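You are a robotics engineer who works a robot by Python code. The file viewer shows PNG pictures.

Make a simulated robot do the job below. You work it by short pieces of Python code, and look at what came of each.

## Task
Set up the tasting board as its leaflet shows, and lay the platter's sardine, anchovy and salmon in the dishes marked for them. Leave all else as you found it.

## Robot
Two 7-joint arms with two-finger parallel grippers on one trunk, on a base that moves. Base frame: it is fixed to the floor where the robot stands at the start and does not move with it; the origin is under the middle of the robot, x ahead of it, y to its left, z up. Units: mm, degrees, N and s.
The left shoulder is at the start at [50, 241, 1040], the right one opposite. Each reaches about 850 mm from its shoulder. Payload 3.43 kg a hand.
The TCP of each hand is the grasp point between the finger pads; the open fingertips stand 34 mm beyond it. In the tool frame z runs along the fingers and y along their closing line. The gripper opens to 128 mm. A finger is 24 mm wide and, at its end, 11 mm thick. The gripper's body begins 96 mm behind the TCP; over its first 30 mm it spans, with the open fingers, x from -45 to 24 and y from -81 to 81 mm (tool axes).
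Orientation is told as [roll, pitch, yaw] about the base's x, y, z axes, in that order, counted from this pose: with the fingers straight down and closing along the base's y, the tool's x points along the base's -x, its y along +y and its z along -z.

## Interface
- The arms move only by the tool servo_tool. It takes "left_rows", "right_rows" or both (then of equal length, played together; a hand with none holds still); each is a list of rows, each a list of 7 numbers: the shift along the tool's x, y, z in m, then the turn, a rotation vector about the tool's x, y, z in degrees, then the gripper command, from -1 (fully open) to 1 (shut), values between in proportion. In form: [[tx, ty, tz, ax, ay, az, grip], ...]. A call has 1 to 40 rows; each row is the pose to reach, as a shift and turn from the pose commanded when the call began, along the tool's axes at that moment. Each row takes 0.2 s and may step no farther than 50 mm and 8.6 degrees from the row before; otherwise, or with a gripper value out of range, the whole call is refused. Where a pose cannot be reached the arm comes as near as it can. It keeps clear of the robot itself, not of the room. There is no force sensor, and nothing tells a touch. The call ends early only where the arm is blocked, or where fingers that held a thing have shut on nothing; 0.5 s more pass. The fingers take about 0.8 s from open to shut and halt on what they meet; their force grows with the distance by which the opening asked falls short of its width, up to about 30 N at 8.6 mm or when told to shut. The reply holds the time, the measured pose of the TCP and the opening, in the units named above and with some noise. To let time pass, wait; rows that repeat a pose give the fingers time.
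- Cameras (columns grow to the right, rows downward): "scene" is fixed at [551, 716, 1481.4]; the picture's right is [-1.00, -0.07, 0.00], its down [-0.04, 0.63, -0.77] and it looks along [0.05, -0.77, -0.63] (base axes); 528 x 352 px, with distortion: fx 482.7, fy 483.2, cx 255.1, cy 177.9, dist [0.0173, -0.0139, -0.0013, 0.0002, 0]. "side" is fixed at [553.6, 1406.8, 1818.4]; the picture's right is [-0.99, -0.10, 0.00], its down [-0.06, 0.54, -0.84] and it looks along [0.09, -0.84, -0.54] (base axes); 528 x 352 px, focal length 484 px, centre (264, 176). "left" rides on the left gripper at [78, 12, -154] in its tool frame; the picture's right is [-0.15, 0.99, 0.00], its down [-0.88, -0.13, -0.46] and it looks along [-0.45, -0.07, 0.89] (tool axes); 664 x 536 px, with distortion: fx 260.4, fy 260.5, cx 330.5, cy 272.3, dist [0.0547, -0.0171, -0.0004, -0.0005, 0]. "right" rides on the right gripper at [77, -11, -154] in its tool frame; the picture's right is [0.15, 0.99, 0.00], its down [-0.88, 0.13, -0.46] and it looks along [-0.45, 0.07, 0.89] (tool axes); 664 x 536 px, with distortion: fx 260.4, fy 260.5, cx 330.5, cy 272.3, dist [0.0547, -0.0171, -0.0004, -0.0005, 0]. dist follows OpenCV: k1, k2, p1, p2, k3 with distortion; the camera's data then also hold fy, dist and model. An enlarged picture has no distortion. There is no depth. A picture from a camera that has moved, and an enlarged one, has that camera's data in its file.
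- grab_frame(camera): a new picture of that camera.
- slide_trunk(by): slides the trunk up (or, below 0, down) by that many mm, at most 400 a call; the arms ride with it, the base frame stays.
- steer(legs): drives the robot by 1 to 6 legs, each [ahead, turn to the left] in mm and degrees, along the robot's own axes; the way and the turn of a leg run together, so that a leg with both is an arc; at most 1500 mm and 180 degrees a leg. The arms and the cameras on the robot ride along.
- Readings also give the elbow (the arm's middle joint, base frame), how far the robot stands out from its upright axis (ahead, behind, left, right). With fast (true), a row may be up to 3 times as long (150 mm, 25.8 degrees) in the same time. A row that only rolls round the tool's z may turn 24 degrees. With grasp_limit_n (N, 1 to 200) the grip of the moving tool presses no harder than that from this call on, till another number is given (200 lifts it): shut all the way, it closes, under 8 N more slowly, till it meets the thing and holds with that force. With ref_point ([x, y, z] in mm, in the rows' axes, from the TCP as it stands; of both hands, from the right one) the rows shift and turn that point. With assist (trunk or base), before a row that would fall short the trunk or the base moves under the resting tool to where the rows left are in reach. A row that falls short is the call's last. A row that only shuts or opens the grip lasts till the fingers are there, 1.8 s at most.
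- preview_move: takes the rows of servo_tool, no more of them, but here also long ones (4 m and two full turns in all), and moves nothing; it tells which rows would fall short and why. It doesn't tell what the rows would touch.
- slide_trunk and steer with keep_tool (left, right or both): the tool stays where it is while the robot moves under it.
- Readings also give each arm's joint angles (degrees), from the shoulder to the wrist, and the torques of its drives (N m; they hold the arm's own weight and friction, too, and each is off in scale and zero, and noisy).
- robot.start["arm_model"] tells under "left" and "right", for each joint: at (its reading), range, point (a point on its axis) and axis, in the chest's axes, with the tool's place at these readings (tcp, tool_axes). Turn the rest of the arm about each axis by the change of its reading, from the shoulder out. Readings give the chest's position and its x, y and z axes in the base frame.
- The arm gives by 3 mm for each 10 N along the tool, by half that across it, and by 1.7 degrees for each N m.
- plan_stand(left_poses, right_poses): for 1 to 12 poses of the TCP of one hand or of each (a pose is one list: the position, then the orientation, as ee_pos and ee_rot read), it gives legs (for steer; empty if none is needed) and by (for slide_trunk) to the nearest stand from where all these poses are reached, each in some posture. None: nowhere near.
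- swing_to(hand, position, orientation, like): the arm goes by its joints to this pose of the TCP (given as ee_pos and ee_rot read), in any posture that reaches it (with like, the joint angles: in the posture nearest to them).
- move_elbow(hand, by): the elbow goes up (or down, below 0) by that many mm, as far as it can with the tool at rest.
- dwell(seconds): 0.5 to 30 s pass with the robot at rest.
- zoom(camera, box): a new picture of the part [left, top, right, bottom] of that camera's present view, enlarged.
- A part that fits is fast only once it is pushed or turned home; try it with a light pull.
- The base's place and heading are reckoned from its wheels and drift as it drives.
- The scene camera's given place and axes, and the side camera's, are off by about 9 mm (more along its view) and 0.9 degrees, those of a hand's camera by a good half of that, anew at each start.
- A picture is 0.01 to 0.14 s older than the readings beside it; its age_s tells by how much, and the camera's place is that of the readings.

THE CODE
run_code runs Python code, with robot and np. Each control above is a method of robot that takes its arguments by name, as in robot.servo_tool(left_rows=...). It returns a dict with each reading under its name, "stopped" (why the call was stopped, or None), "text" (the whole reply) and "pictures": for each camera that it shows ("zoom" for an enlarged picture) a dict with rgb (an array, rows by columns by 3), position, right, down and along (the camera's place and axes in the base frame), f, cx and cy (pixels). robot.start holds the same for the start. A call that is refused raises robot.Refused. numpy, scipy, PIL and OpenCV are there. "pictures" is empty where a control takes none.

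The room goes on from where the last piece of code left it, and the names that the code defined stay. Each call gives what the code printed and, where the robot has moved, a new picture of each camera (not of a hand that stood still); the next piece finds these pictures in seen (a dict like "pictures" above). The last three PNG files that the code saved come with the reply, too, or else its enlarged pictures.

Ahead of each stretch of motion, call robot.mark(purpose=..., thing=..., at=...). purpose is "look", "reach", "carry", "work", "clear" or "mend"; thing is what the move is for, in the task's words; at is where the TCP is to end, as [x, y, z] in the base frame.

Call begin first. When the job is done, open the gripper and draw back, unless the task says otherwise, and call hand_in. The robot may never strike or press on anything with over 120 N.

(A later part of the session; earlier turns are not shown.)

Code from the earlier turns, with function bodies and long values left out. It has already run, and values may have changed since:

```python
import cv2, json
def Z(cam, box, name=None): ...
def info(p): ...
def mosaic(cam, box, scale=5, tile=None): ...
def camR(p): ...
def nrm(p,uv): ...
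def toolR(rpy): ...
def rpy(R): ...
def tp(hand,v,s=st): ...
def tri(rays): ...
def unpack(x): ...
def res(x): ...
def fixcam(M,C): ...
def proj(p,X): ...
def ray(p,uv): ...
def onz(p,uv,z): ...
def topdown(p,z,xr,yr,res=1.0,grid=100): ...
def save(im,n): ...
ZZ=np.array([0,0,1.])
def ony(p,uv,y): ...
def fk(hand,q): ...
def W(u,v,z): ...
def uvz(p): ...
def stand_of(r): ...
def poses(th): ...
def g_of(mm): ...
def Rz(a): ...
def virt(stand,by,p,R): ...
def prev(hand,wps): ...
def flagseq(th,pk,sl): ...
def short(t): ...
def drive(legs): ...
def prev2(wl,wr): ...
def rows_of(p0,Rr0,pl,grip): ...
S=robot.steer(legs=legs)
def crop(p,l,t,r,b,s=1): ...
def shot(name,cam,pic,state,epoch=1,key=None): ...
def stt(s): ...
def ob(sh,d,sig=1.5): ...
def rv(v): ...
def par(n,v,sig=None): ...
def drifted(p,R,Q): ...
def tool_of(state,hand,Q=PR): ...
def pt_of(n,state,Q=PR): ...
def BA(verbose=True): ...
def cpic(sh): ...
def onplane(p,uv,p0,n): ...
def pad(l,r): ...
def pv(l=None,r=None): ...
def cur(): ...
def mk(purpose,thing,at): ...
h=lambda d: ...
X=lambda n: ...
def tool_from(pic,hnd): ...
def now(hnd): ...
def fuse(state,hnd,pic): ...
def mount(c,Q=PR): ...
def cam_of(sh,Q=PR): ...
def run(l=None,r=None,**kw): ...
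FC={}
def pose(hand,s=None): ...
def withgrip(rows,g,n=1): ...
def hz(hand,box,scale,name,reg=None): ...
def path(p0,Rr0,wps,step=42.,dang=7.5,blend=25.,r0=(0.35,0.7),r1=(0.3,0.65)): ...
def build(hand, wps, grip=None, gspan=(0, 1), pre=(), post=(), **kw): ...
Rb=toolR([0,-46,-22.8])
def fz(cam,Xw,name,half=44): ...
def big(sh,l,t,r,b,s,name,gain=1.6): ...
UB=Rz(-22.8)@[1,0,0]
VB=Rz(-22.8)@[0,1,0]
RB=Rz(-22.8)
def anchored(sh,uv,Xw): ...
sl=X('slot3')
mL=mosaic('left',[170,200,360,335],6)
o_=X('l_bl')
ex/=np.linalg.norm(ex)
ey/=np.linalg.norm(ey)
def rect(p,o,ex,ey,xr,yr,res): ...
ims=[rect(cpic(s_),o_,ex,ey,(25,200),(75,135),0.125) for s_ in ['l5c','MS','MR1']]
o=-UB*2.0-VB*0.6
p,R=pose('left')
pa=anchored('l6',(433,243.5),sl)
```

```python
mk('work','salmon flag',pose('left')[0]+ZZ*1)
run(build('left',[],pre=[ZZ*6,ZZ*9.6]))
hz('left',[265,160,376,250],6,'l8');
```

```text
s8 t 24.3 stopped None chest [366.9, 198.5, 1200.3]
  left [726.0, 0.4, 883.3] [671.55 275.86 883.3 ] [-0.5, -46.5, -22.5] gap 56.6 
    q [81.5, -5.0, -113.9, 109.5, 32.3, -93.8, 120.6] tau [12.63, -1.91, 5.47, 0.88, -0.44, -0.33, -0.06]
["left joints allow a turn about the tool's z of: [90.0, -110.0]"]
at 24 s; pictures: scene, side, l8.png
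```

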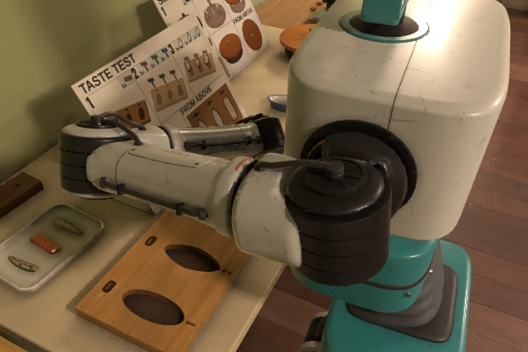

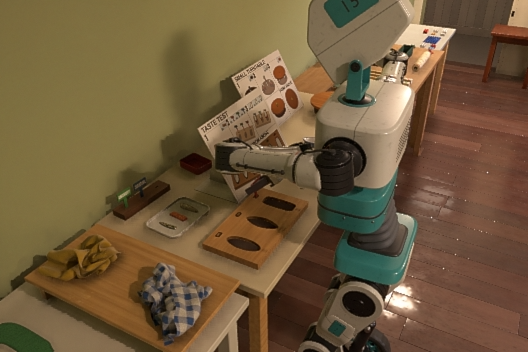

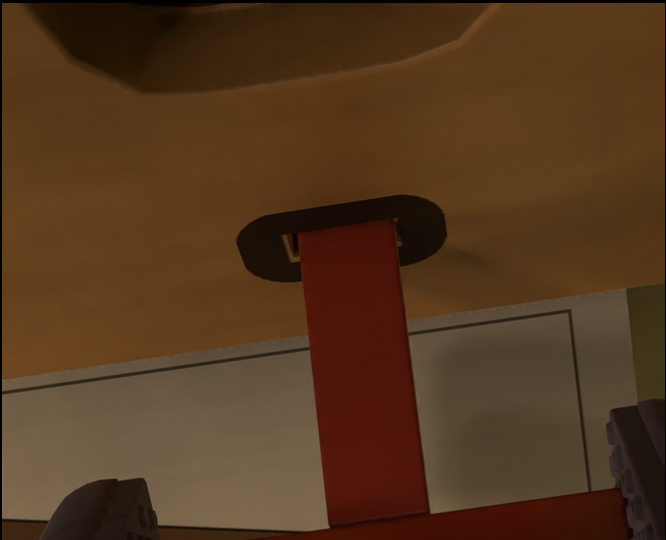

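```python
p,R=pose('left'); o=-ZZ*1.8-VB*0.7-UB*0.5
mk('clear','salmon flag',p+o)
run(withgrip(build('left',[],pre=[o]),g_of(65)))
Ra=toolR([0,-46,-26.9]); pre=FC['g']-Ra[:,2]*62
Lr=build('left',[(W(672,285,945),Rb),(W(705,430,960),Rb),(pre-Ra[:,2]*45,Ra),(pre,Ra)],pre=[ZZ*12,ZZ*36],blend=45)
t=pv(Lr); print(t,len(Lr)); assert 'every row' in t and S['left_finger_gap']>62
mk('reach','anchovy flag',pre)
run(Lr); print(pre)
hz('left',[170,130,470,290],4,'l10'); fz('side',X('slot3')+ZZ*30,'d10');
```

```text
s9 t 25.2 stopped None chest [366.6, 198.6, 1200.5]
  left [723.4, -0.8, 882.2] [669.6  273.76 882.2 ] [-0.3, -46.0, -22.7] gap 64.6 
    q [81.4, -5.0, -113.8, 109.5, 32.5, -93.8, 120.5] tau [12.86, -0.1, 5.44, 0.48, -0.61, -0.3, -0.08]
["left joints allow a turn about the tool's z of: [80.0, -110.0]"]
every row is in reach 16
s10 t 29.0 stopped None chest [365.8, 200.0, 1199.4]
  left [1133.7, 115.1, 919.9] [1005.23  536.68  919.9 ] [-0.1, -46.3, -26.8] gap 64.6 
    q [89.7, 22.2, -114.4, 60.4, 63.0, -32.1, 54.9] tau [20.64, 0.61, 5.16, -1.9, -0.41, 0.5, 0.0]
["left joints allow a turn about the tool's z of: [230.0, -180.0]"]
[1134.76  115.08  920.74]
at 29 s; pictures: scene, left, side, l10.png, d10.png
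```

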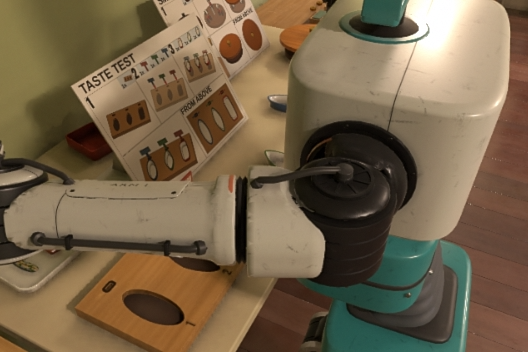

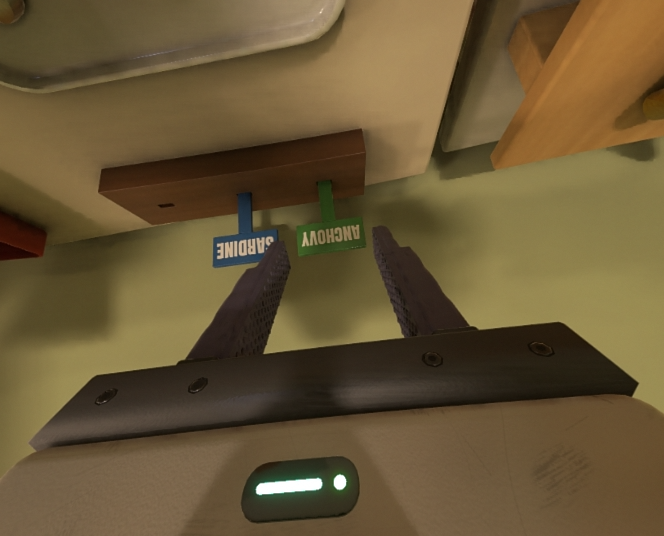

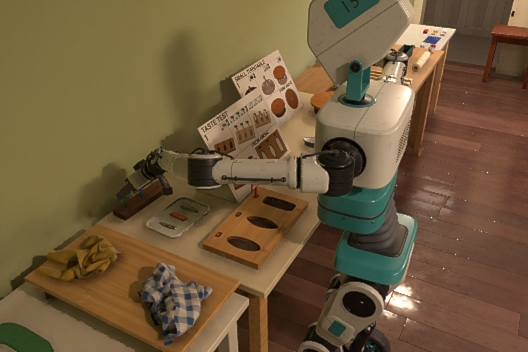

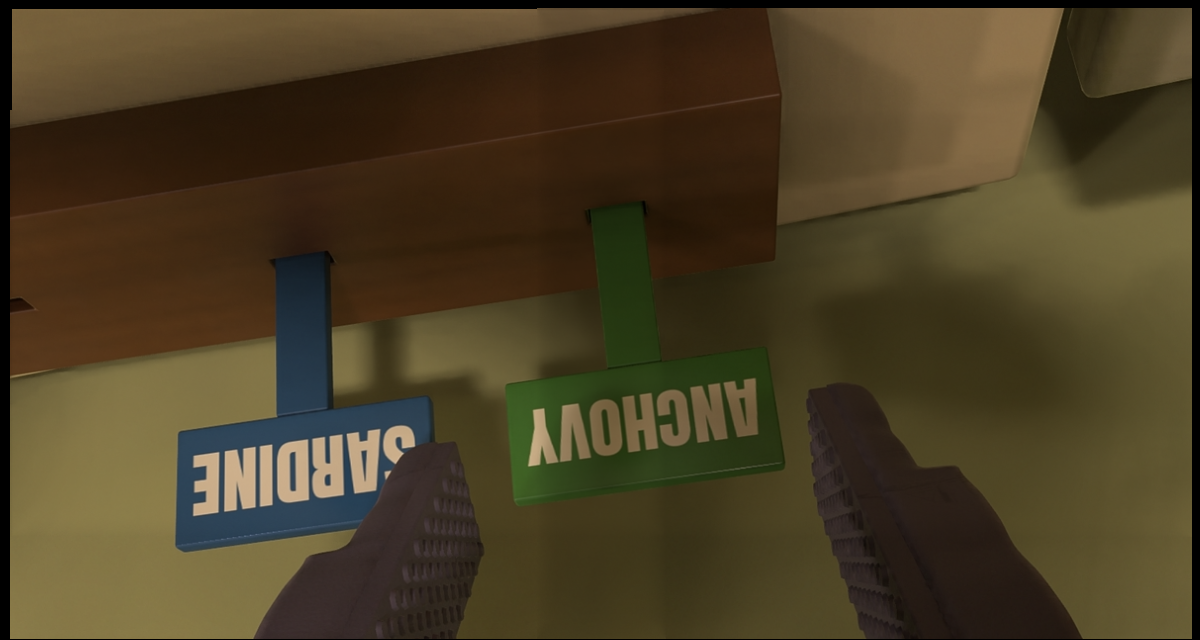

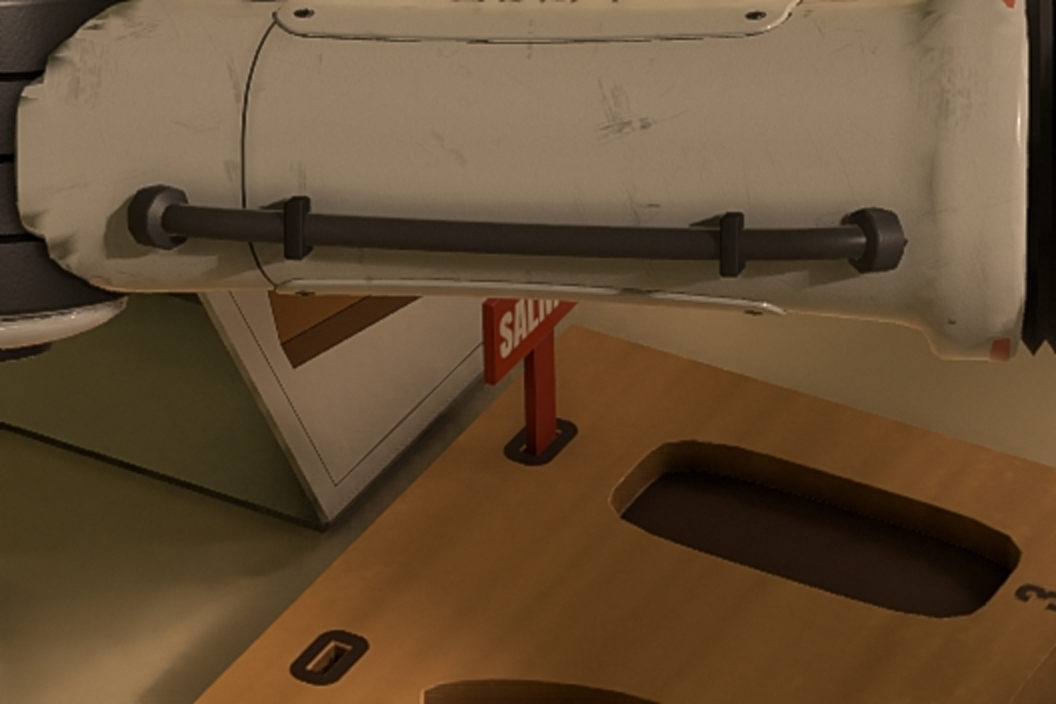

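```python
ob('l10',{'g_br':(506,385),'g_bl':(767,348),'g_tl':(784,463),'g_tr':(514,498),'b_br':(179,433),'b_bl':(429,397),'s_lft':(781,95),'s_lbt':(775,260),'g_sl':(643,202),'g_sr':(591,209),'b_sl':(326,252),'b_sr':(276,259)})
sd=BA()
for f in 'bg': FC[f]=(X(f+'_bl')+X(f+'_br'))/2+ZZ*13.5+Rz(-26.8)@[2.2,0,0]
p,R=pose('left'); e=R.T@(FC['g']-p); print(e); assert abs(e[1])<2.5
a=FC['g']-Ra[:,2]*16
mk('reach','anchovy flag',a)
run(withgrip(build('left',[(a,Ra)],step=25),1),grasp_limit_n=25)
assert 55<S['left_finger_gap']<58.5
sl=X('slot2'); b=sl+ZZ*(69.8+4.5)-Rb[:,2]*16
Lr=build('left',[(W(1025,532,935),Ra),(W(740,440,945),Rb),(b+ZZ*22,Rb),(b,Rb)],pre=[ZZ*8,ZZ*26],blend=30,r1=(0.12,0.35,0.7))
t=pv(Lr); print(t,len(Lr)); assert 'every row' in t
mk('carry','anchovy flag',b)
run(Lr); print(b)
hz('left',[265,125,376,215],6,'l12'); fz('side',sl+ZZ*30,'d12'); big('d12',450,260,620,480,5,'d12b')
fz('scene',sl+ZZ*15,'c12');
p,R=pose('left'); print((p+R[:,2]*16-sl)@RB)
```

```text
cost 34.31405007287256 217
  big ML1 ('left', 't', -1, -1) [0.03 2.64]
[-0.85  0.46 62.95]
s11 t 31.1 stopped None chest [365.9, 200.0, 1199.4]
  left [1164.8, 100.1, 888.8] [1039.7  534.6  888.8] [0.1, -45.5, -26.9] gap 57.1 
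    q [82.1, 12.4, -109.9, 38.1, 77.0, -28.8, 34.6] tau [22.55, 0.68, 3.28, -1.78, -0.2, 0.9, -0.09]
["left joints allow a turn about the tool's z of: [200.0, -140.0]"]
every row is in reach 15
s12 t 34.5 stopped None chest [368.0, 198.3, 1201.2]
  left [771.5, 109.0, 909.7] [672.44 393.6  909.7 ] [0.6, -46.3, -23.5] gap 57.1 
    q [86.8, 17.5, -116.4, 130.0, 27.4, -92.4, 118.3] tau [12.72, -0.19, 4.75, 0.65, -0.58, -0.39, -0.05]
["left joints allow a turn about the tool's z of: [140.0, -130.0]"]
[770.69 109.32 910.91]
[ 0.99 -0.16 73.51]
at 35 s; pictures: scene, left, side, d12.png, d12b.png, c12.png
```

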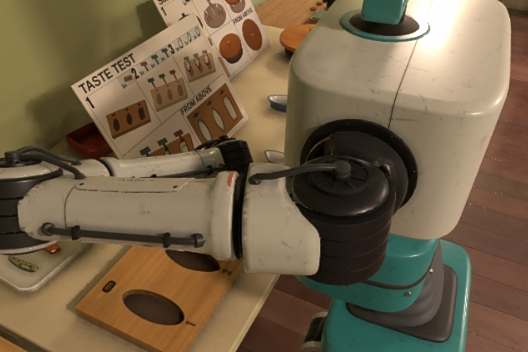

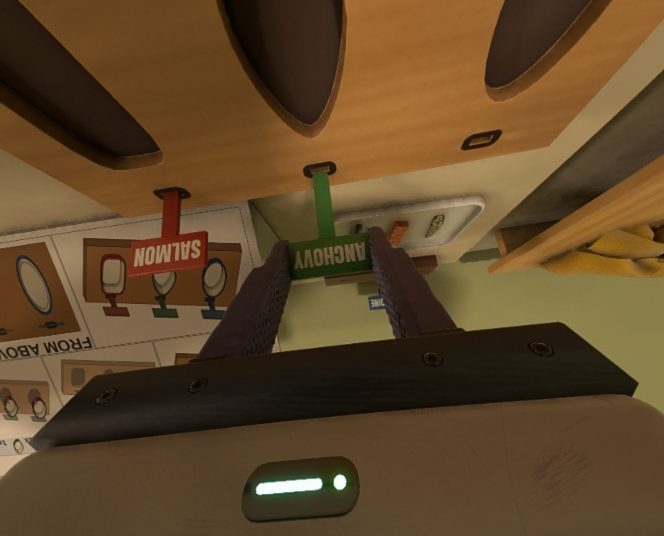

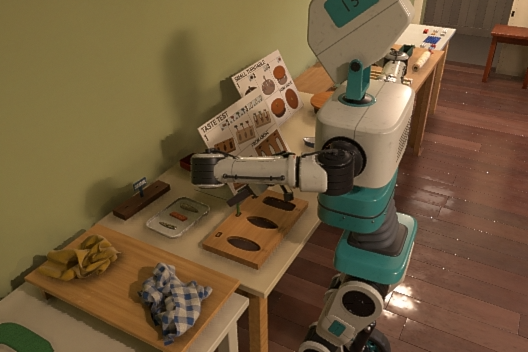

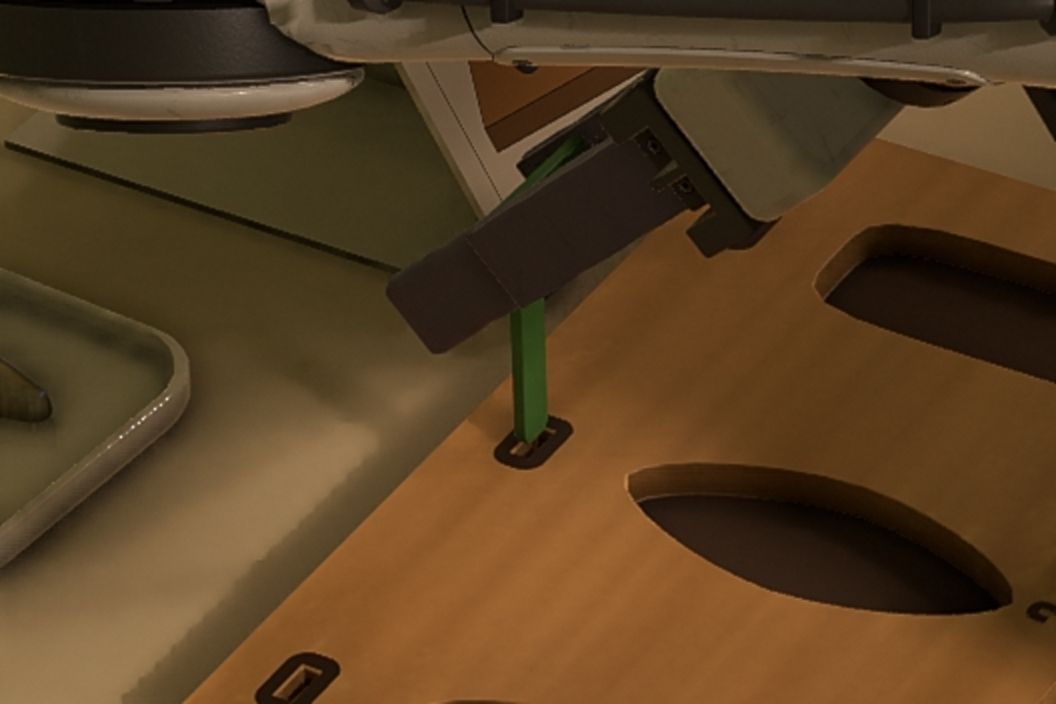

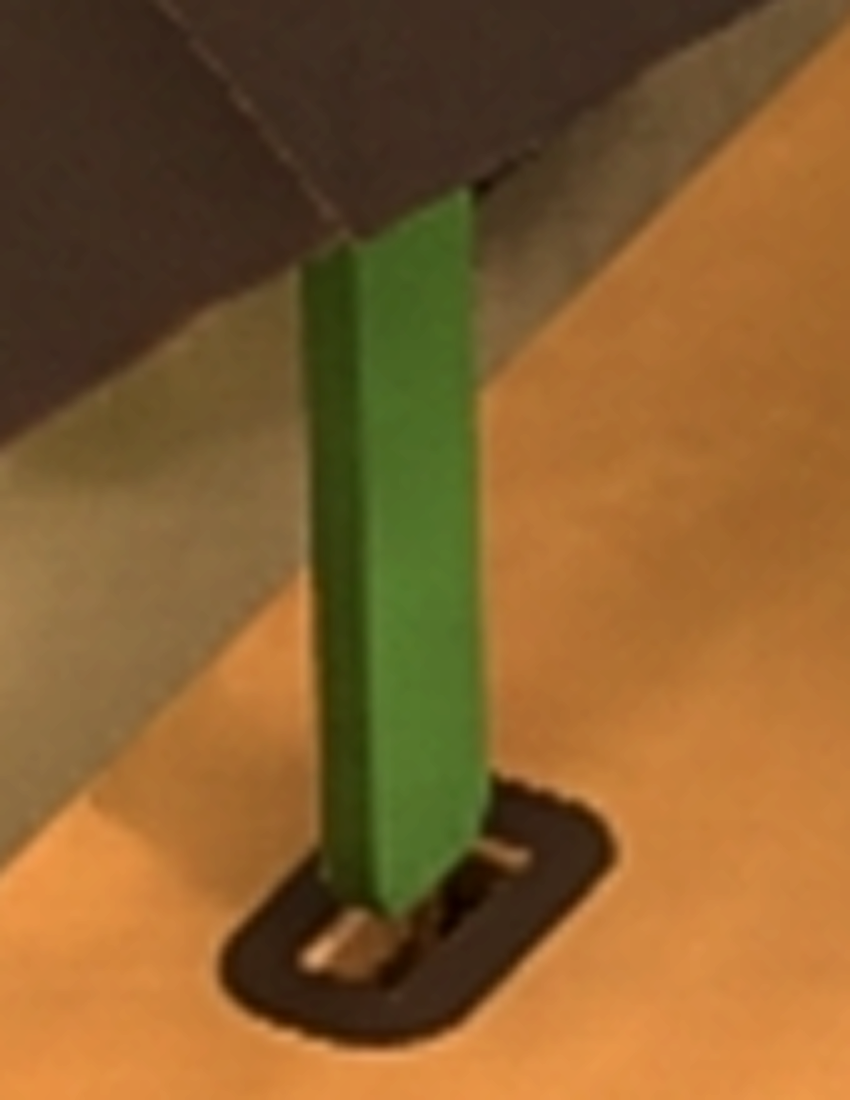

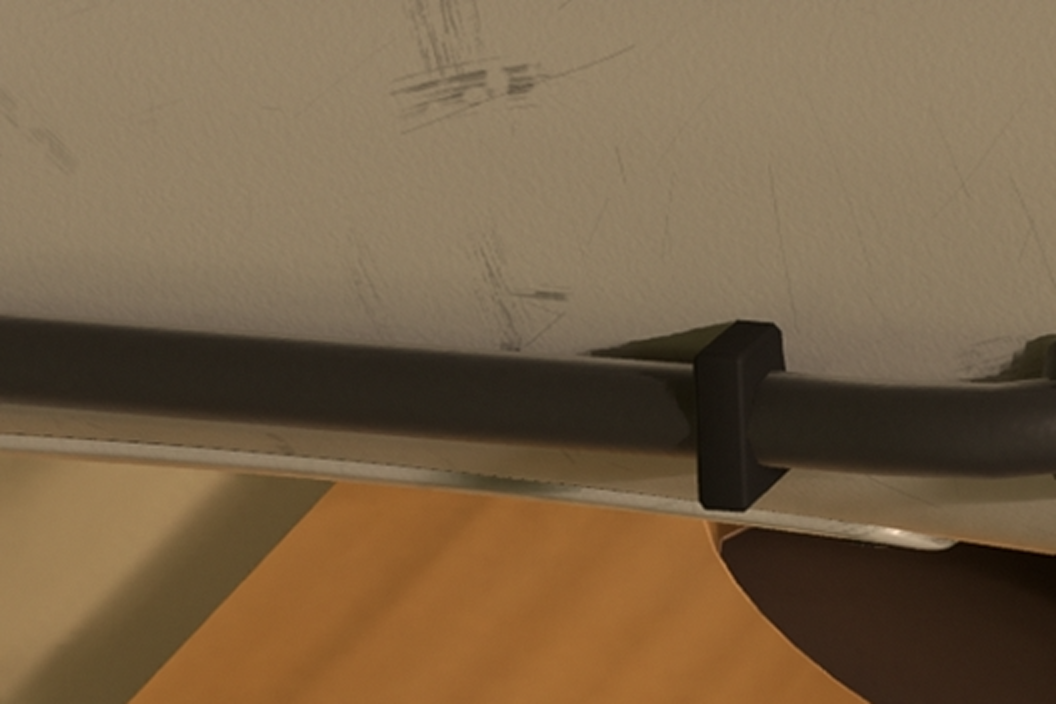

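View /workdir/runs/start0/l12.png

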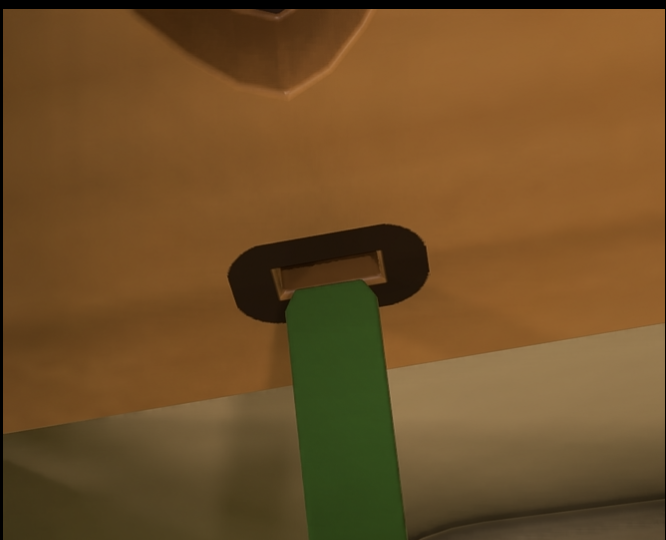

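```python
pa=anchored('l12',(328.5,273.5),sl); pb=anchored('d12b',(418,912),sl)
tipf=tri([ray(pa,(329,285)),ray(pb,(433,885))]); print('tip front',(tipf-sl)@RB, proj(pa,tipf),proj(pb,tipf))
print('stem w',[(onplane(pa,uv,tipf,UB)-sl)@RB for uv in [(286,313),(378,298),(309,539),(408,539)]])
print('side',[(onplane(pb,uv,tipf,VB)-sl)@RB for uv in [(405,780),(387,270)]])
```

```text
tip front [-1.03 -0.    2.41] [329.15 283.9 ] [432.14 882.75]
stem w [array([-1.03, -6.  ,  5.68]), array([-1.03,  6.02,  5.79]), array([-1.03, -6.25, 38.55]), array([-1.03,  5.82, 40.69])]
side [array([ 0.44, -0.  ,  9.07]), array([-0.01, -0.  , 44.34])]
at 35 s; pictures: none, as the robot has not moved
```

```python
o=-UB*0.45; p,R=pose('left')
mk('carry','anchovy flag',p+o-ZZ*21)
run(build('left',[],pre=[o-ZZ*z for z in (2,6,13,19,23)]))
hz('left',[250,160,416,294],6,'l13');
```

```text
s13 t 35.8 stopped None chest [367.6, 198.5, 1200.9]
  left [768.9, 109.4, 890.7] [669.88 392.98 890.7 ] [0.3, -46.3, -23.4] gap 57.1 
    q [84.9, 16.8, -119.2, 128.1, 24.2, -91.4, 119.8] tau [10.67, -0.48, 3.5, 0.49, -0.25, 0.01, 0.01]
["left joints allow a turn about the tool's z of: [130.0, -130.0]"]
at 36 s; pictures: scene, left, side, l13.png
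```

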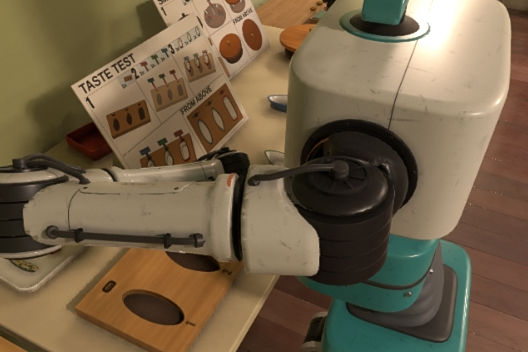

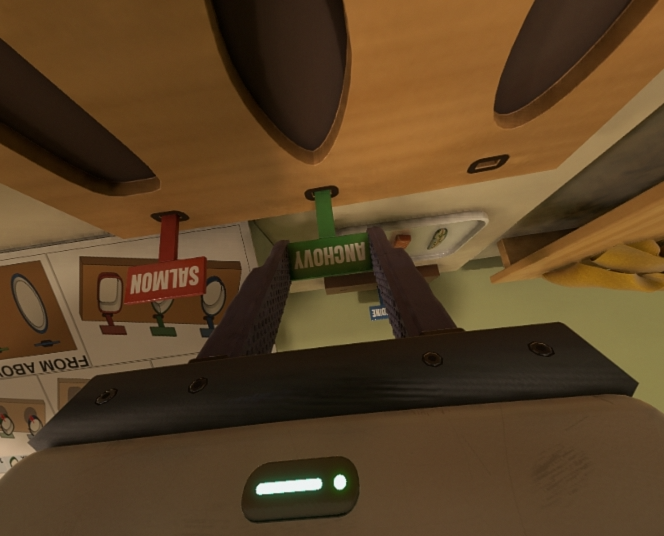

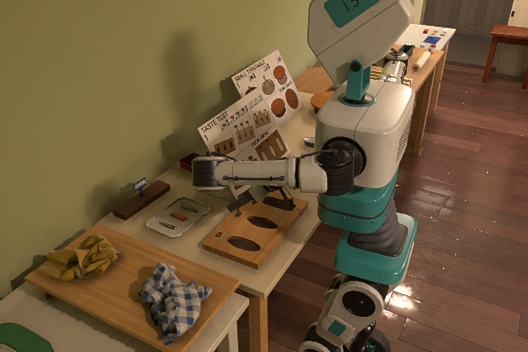

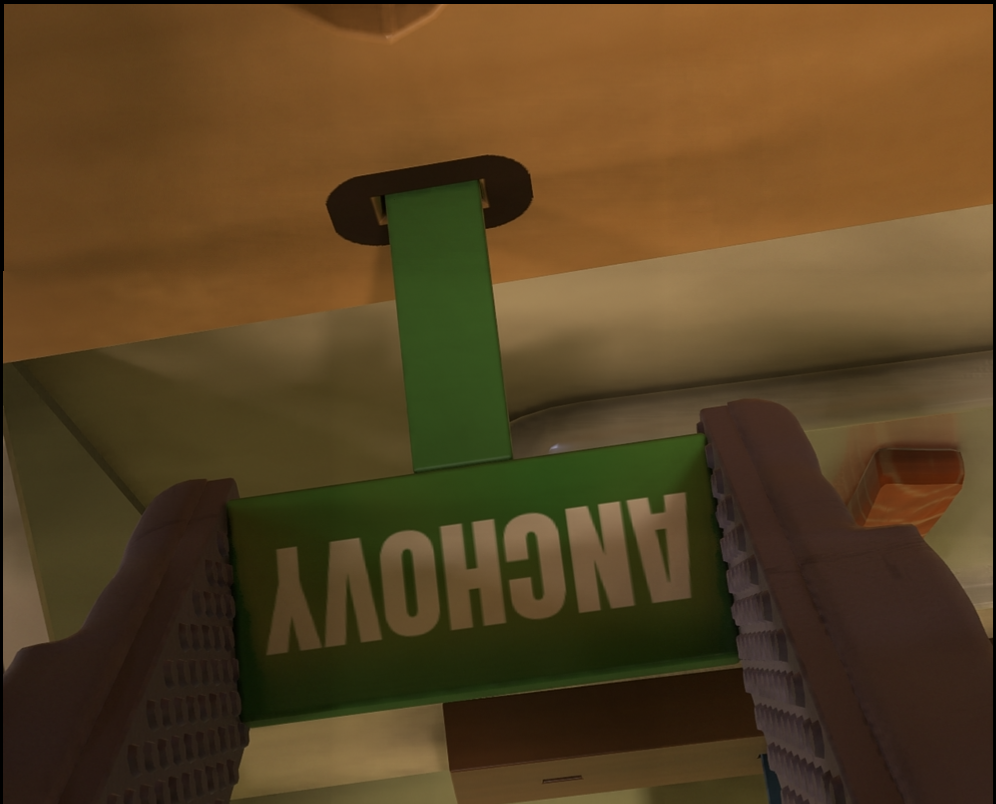

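```python
pa=anchored('l13',(429.5,200),sl)
hs=[((onplane(pa,uv,sl-UB*1.8,UB)-sl)@RB)[2] for uv in [(414,472),(512,459)]]; print(hs); assert abs(np.mean(hs)-38)<0.8
sl=X('slot1')
for th in [42,40,44,46]:
    Ra=toolR([0,-th,-26.6]); Rb=toolR([0,-th,-22.8]); a=FC['b']-Ra[:,2]*16; b=sl+ZZ*(69.8+5.5)-Rb[:,2]*16
    w=[(W(675,398,945),Rb),(W(800,440,965),Rb),(a-Ra[:,2]*80,Ra),(a,Ra),(a+ZZ*40,Ra),(b+ZZ*28,Rb),(b,Rb),(b-ZZ*24,Rb),(b+ZZ*35,Rb)]
    t=pv(rows_of(*pose('left'),w,0)); print(th,t)
    if 'every row' in t: break
else: raise Exception('none')
p,R=pose('left'); mk('clear','anchovy flag',p)
run([[0,0,0,0,0,0,g_of(72)]]); assert S['left_finger_gap']>68
Lr=build('left',w[:4],pre=[ZZ*14,ZZ*38],blend=40)
t=pv(Lr); assert 'every row' in t,t
mk('reach','sardine flag',a); run(Lr); print(a)
hz('left',[250,160,416,294],4,'l15');
```

```text
[np.float64(38.00848328645827), np.float64(38.24388448357263)]
42 every row is in reach
s14 t 36.5 stopped None chest [368.0, 198.3, 1200.7]
  left [769.9, 108.8, 887.7] [671.03 392.81 887.7 ] [0.1, -45.9, -23.2] gap 72.3 
    q [84.7, 17.0, -119.2, 127.9, 24.3, -90.8, 119.7] tau [12.69, 0.49, 4.73, 1.1, -0.78, -0.38, -0.03]
["left joints allow a turn about the tool's z of: [130.0, -130.0]"]
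s15 t 39.6 stopped None chest [366.4, 198.4, 1197.2]
  left [1131.1, 34.5, 890.5] [1033.41  461.12  890.5 ] [0.2, -42.2, -26.5] gap 72.3 
    q [80.2, 2.2, -102.7, 30.7, 72.6, -37.1, 35.2] tau [21.02, -0.29, 2.73, -1.54, -0.41, 0.84, -0.02]
["left joints allow a turn about the tool's z of: [210.0, -140.0]"]
[1130.28   33.1   889.77]
at 40 s; pictures: scene, left, side, l15.png
```

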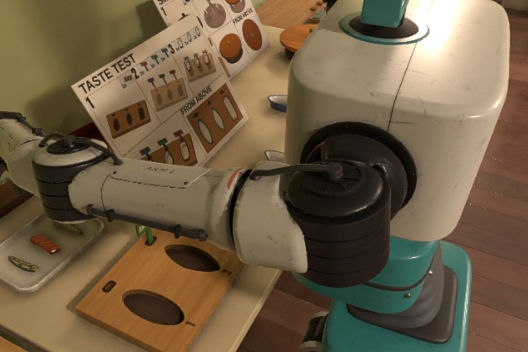

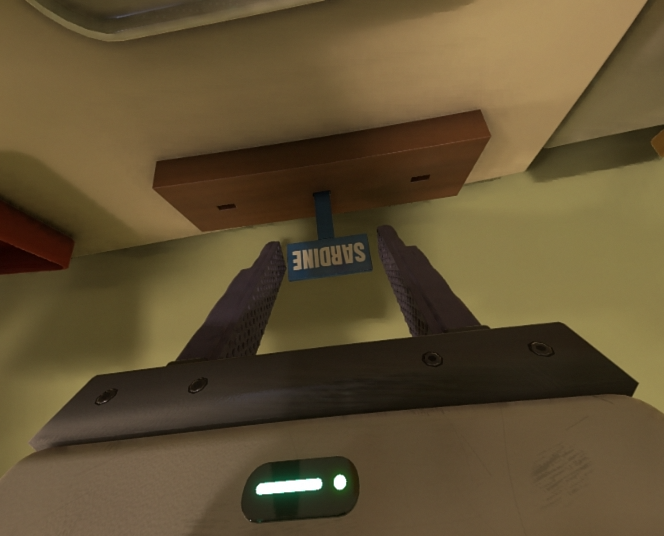

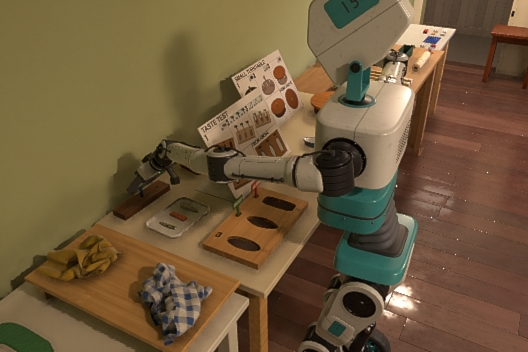

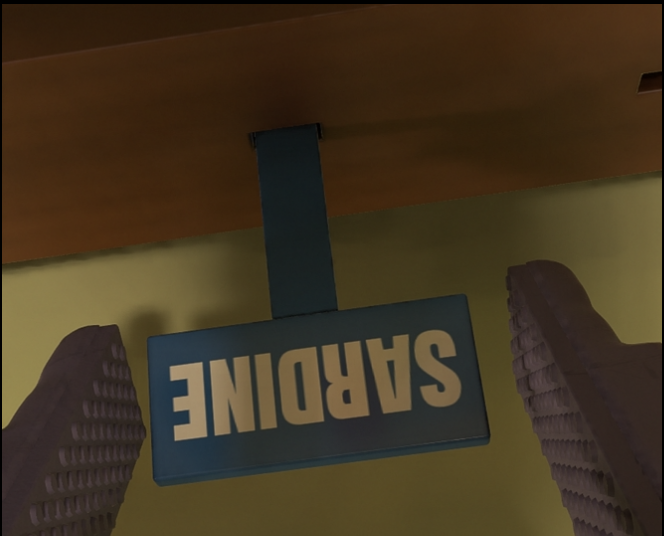

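```python
run([[0,0,0,0,0,0,1]],grasp_limit_n=25)
assert 55<S['left_finger_gap']<58.5
Lr=build('left',[(W(1018,464,937),Ra),(W(740,508,945),Rb),(b+ZZ*22,Rb),(b,Rb)],pre=[ZZ*8,ZZ*26],blend=30,r1=(0.12,0.35,0.7))
t=pv(Lr); print(t,len(Lr)); assert 'every row' in t
mk('carry','sardine flag',b)
run(Lr); print(b)
fz('side',sl+ZZ*30,'d17'); fz('scene',sl+ZZ*15,'c17'); big('d17',450,260,620,480,5,'d17b'); hz('left',[265,125,376,215],6,'l17')
p,R=pose('left'); print((p+R[:,2]*16-sl)@RB)
```

```text
s16 t 40.7 stopped None chest [366.5, 198.3, 1197.2]
  left [1130.6, 33.6, 888.8] [1033.29  460.1   888.8 ] [0.2, -42.2, -26.5] gap 56.9 
    q [80.1, 2.1, -102.8, 30.6, 72.4, -37.0, 35.4] tau [21.82, -0.6, 2.74, -1.04, -0.36, 0.69, -0.03]
["left joints allow a turn about the tool's z of: [210.0, -140.0]"]
every row is in reach 14
s17 t 44.0 stopped None chest [367.0, 199.4, 1203.5]
  left [817.7, 222.5, 915.0] [672.11 516.14 915.  ] [0.0, -42.1, -22.7] gap 56.9 
    q [88.7, 48.7, -118.4, 139.5, 22.9, -77.3, 102.7] tau [11.15, 0.67, 4.26, 0.88, -0.72, -0.04, -0.05]
["left joints allow a turn about the tool's z of: [300.0, -160.0]"]
[817.93 219.55 912.68]
[-0.89  2.92 77.9 ]
at 44 s; pictures: scene, left, side, c17.png, d17b.png, l17.png
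```

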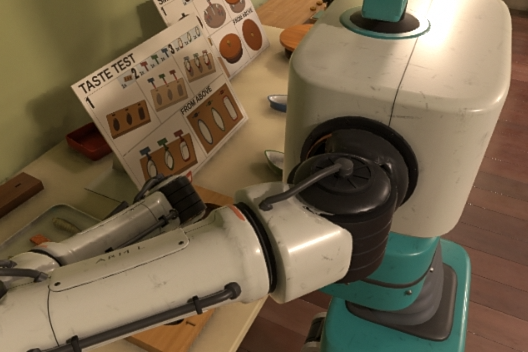

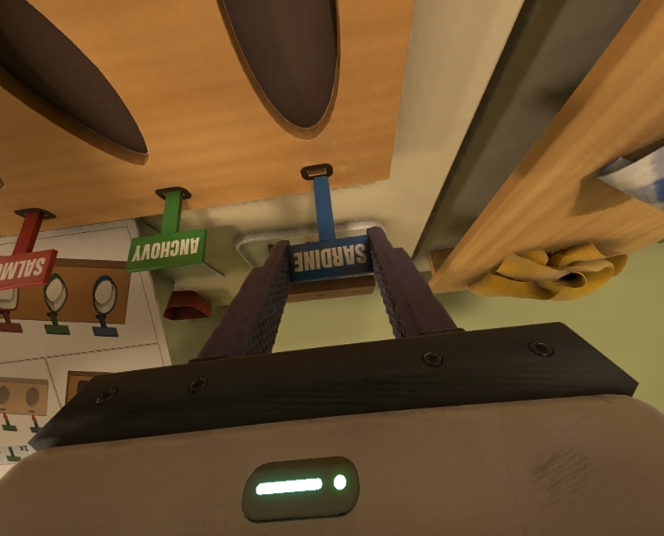

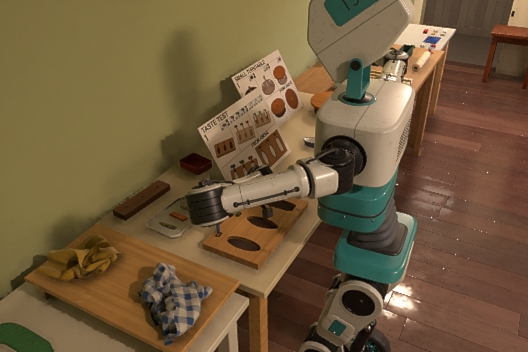

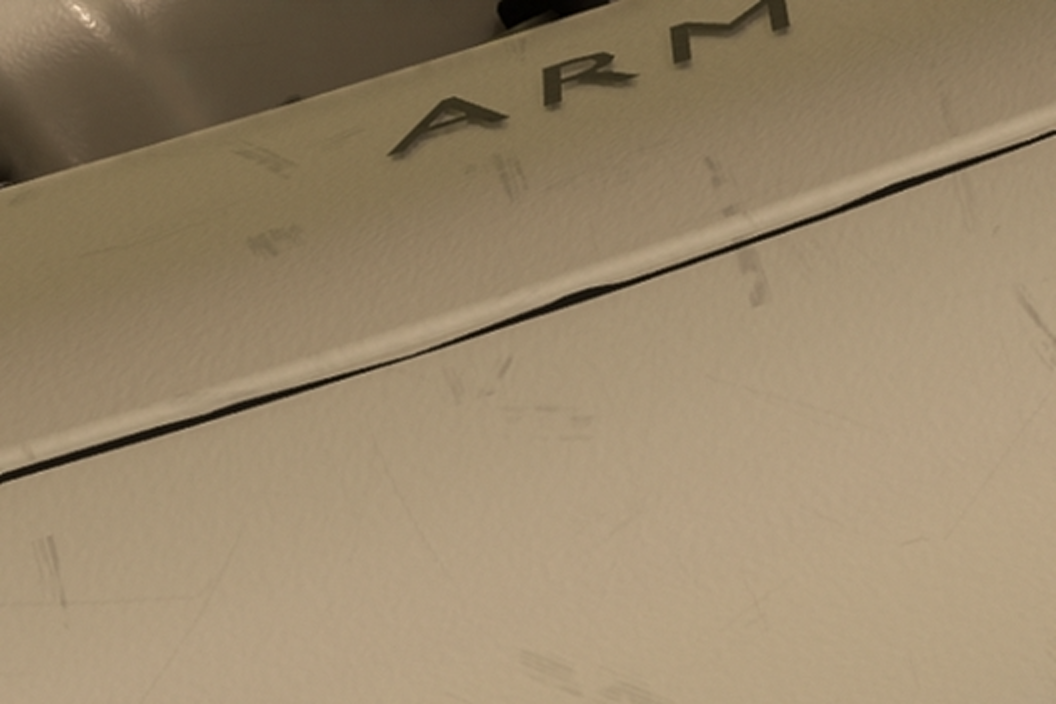

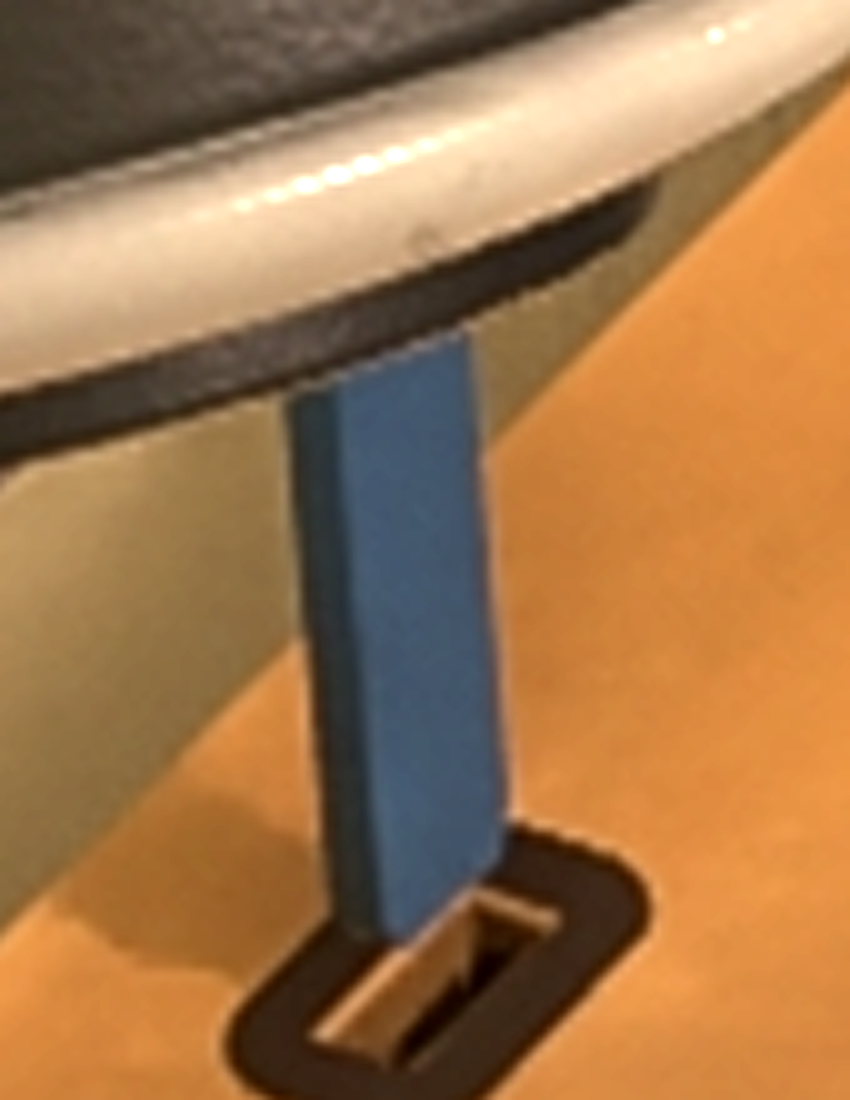

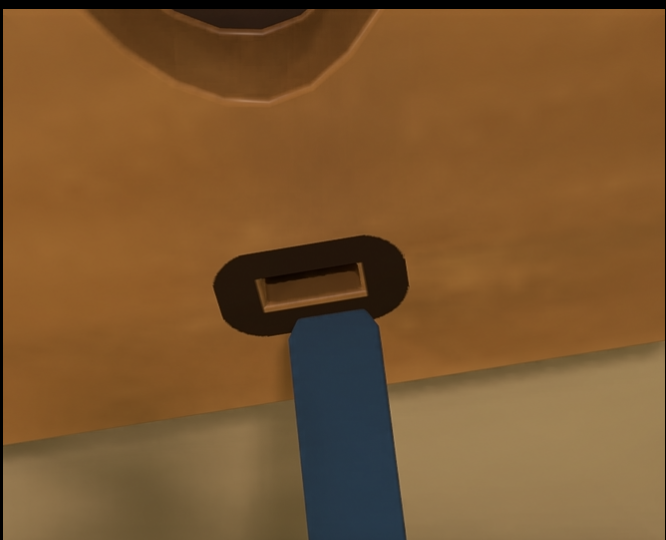

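```python
pa=anchored('l17',(311,286),sl); pb=anchored('d17b',(438,974),sl)
tipf=tri([ray(pa,(332,314)),ray(pb,(446,907))]); e=(tipf-sl)@RB; print('tip front',e, proj(pa,tipf),proj(pb,tipf))
print('side',[(onplane(pb,uv,tipf,VB)-sl)@RB for uv in [(416,800),(383,420)]])
o=-UB*(e[0]+1.6)-VB*e[1]-ZZ*(e[2]-1.8); print(o@RB); assert np.linalg.norm(o)<8
run(build('left',[],pre=[o]))
fz('side',sl+ZZ*30,'d18'); big('d18',450,260,620,480,5,'d18'); hz('left',[265,125,376,215],6,'l18');
```

```text
tip front [-2.78  2.67  7.63] [332.05 313.54] [445.55 905.99]
side [array([-1.4 ,  2.67, 14.26]), array([-1.19,  2.67, 39.59])]
[ 1.18 -2.67 -5.83]
s18 t 44.6 stopped None chest [367.0, 199.5, 1203.5]
  left [818.5, 219.6, 908.4] [673.96 513.76 908.4 ] [0.0, -42.1, -22.8] gap 56.9 
    q [87.6, 47.8, -118.4, 138.6, 22.0, -77.4, 103.2] tau [11.26, 0.6, 4.35, 0.99, -0.68, -0.04, -0.09]
["left joints allow a turn about the tool's z of: [300.0, -160.0]"]
at 45 s; pictures: scene, left, side, d18.png, l18.png
```

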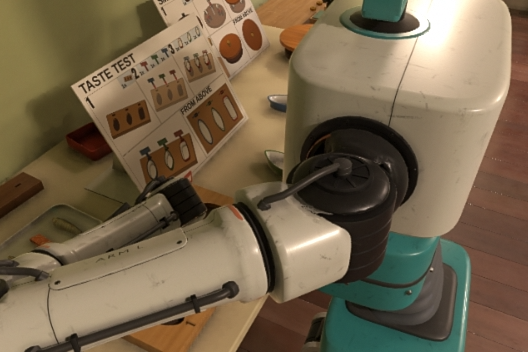

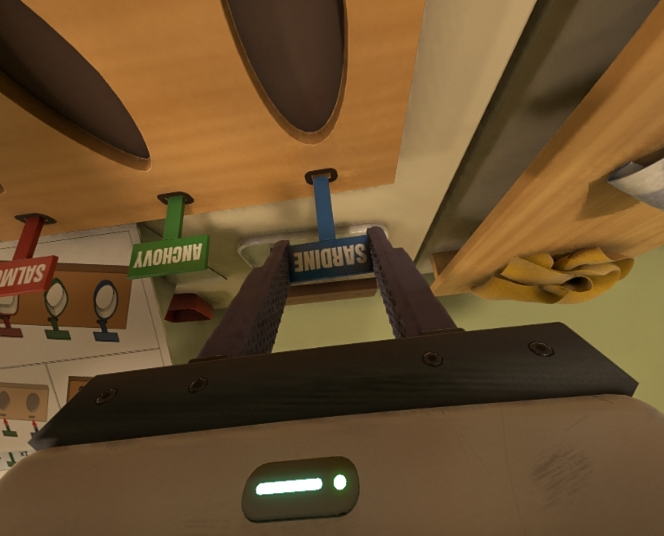

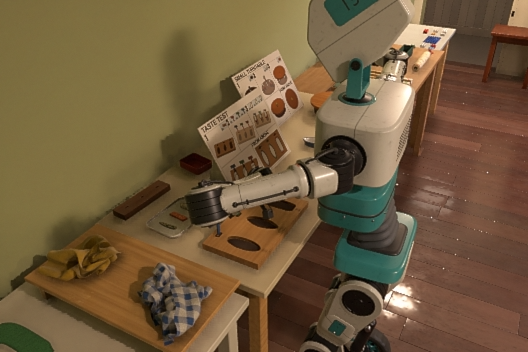

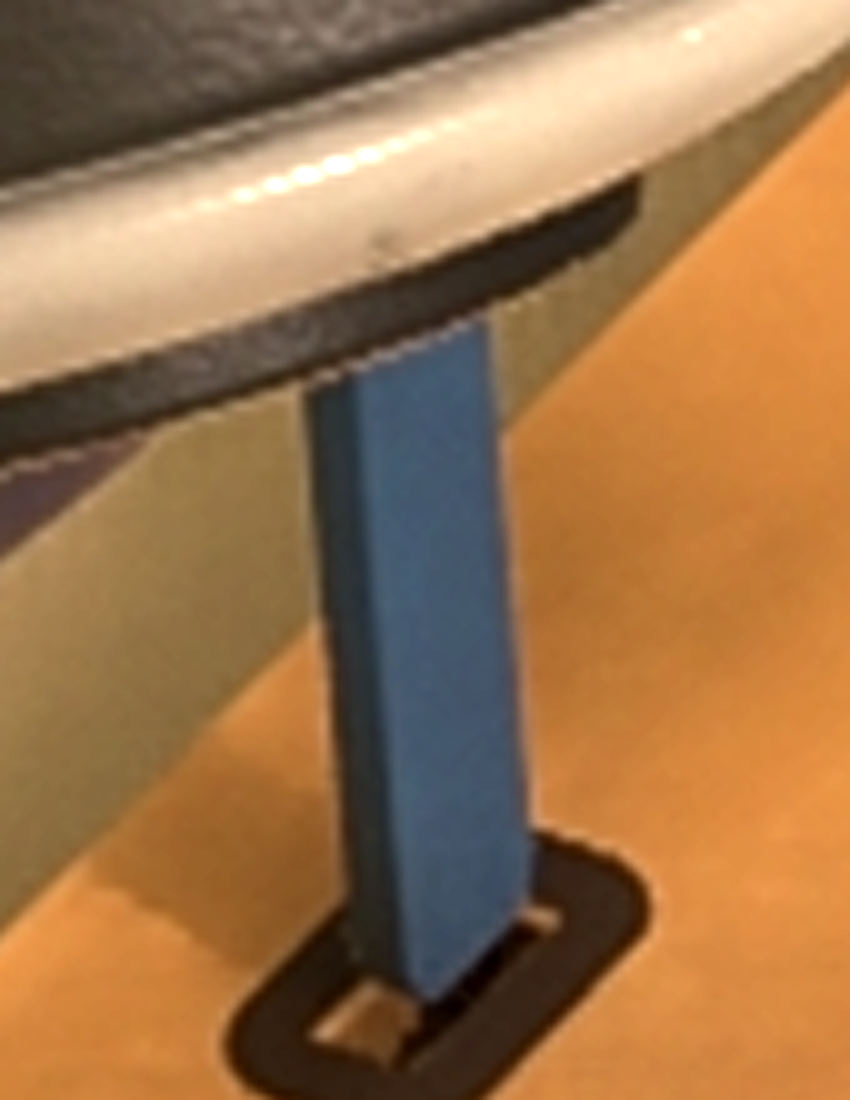

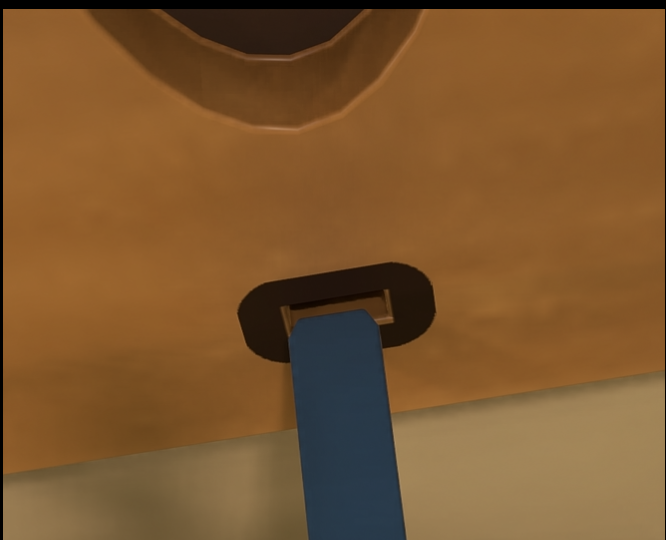

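```python
pa=anchored('l18',(336.5,312),sl); pb=anchored('d18',(438,974),sl)
tipf=tri([ray(pa,(332,314)),ray(pb,(470,965))]); e=(tipf-sl)@RB; print('tip front',e)
o=-UB*(e[0]+1.6)-VB*e[1]; assert np.linalg.norm(o)<2
p,R=pose('left'); mk('carry','sardine flag',p+o-ZZ*20)
run(build('left',[],pre=[o-ZZ*z for z in (1,5,12,18,e[2]+20.5)]))
hz('left',[250,160,416,294],6,'l19');
hz('right',[270,125,400,285],6,'r19'); hz('right',[70,20,200,215],5,'r19b');
```

```text
tip front [-1.7  -0.42  1.32]
s19 t 46.1 stopped None chest [367.8, 200.1, 1200.1]
  left [817.9, 218.2, 888.8] [673.93 512.24 888.8 ] [0.3, -42.3, -23.1] gap 56.9 
    q [86.0, 46.2, -120.7, 136.9, 18.8, -77.1, 105.2] tau [9.13, -0.01, 3.0, 1.15, -0.32, 0.94, 0.01]
["left joints allow a turn about the tool's z of: [300.0, -160.0]"]
at 46 s; pictures: scene, left, side, l19.png, r19.png, r19b.png
```

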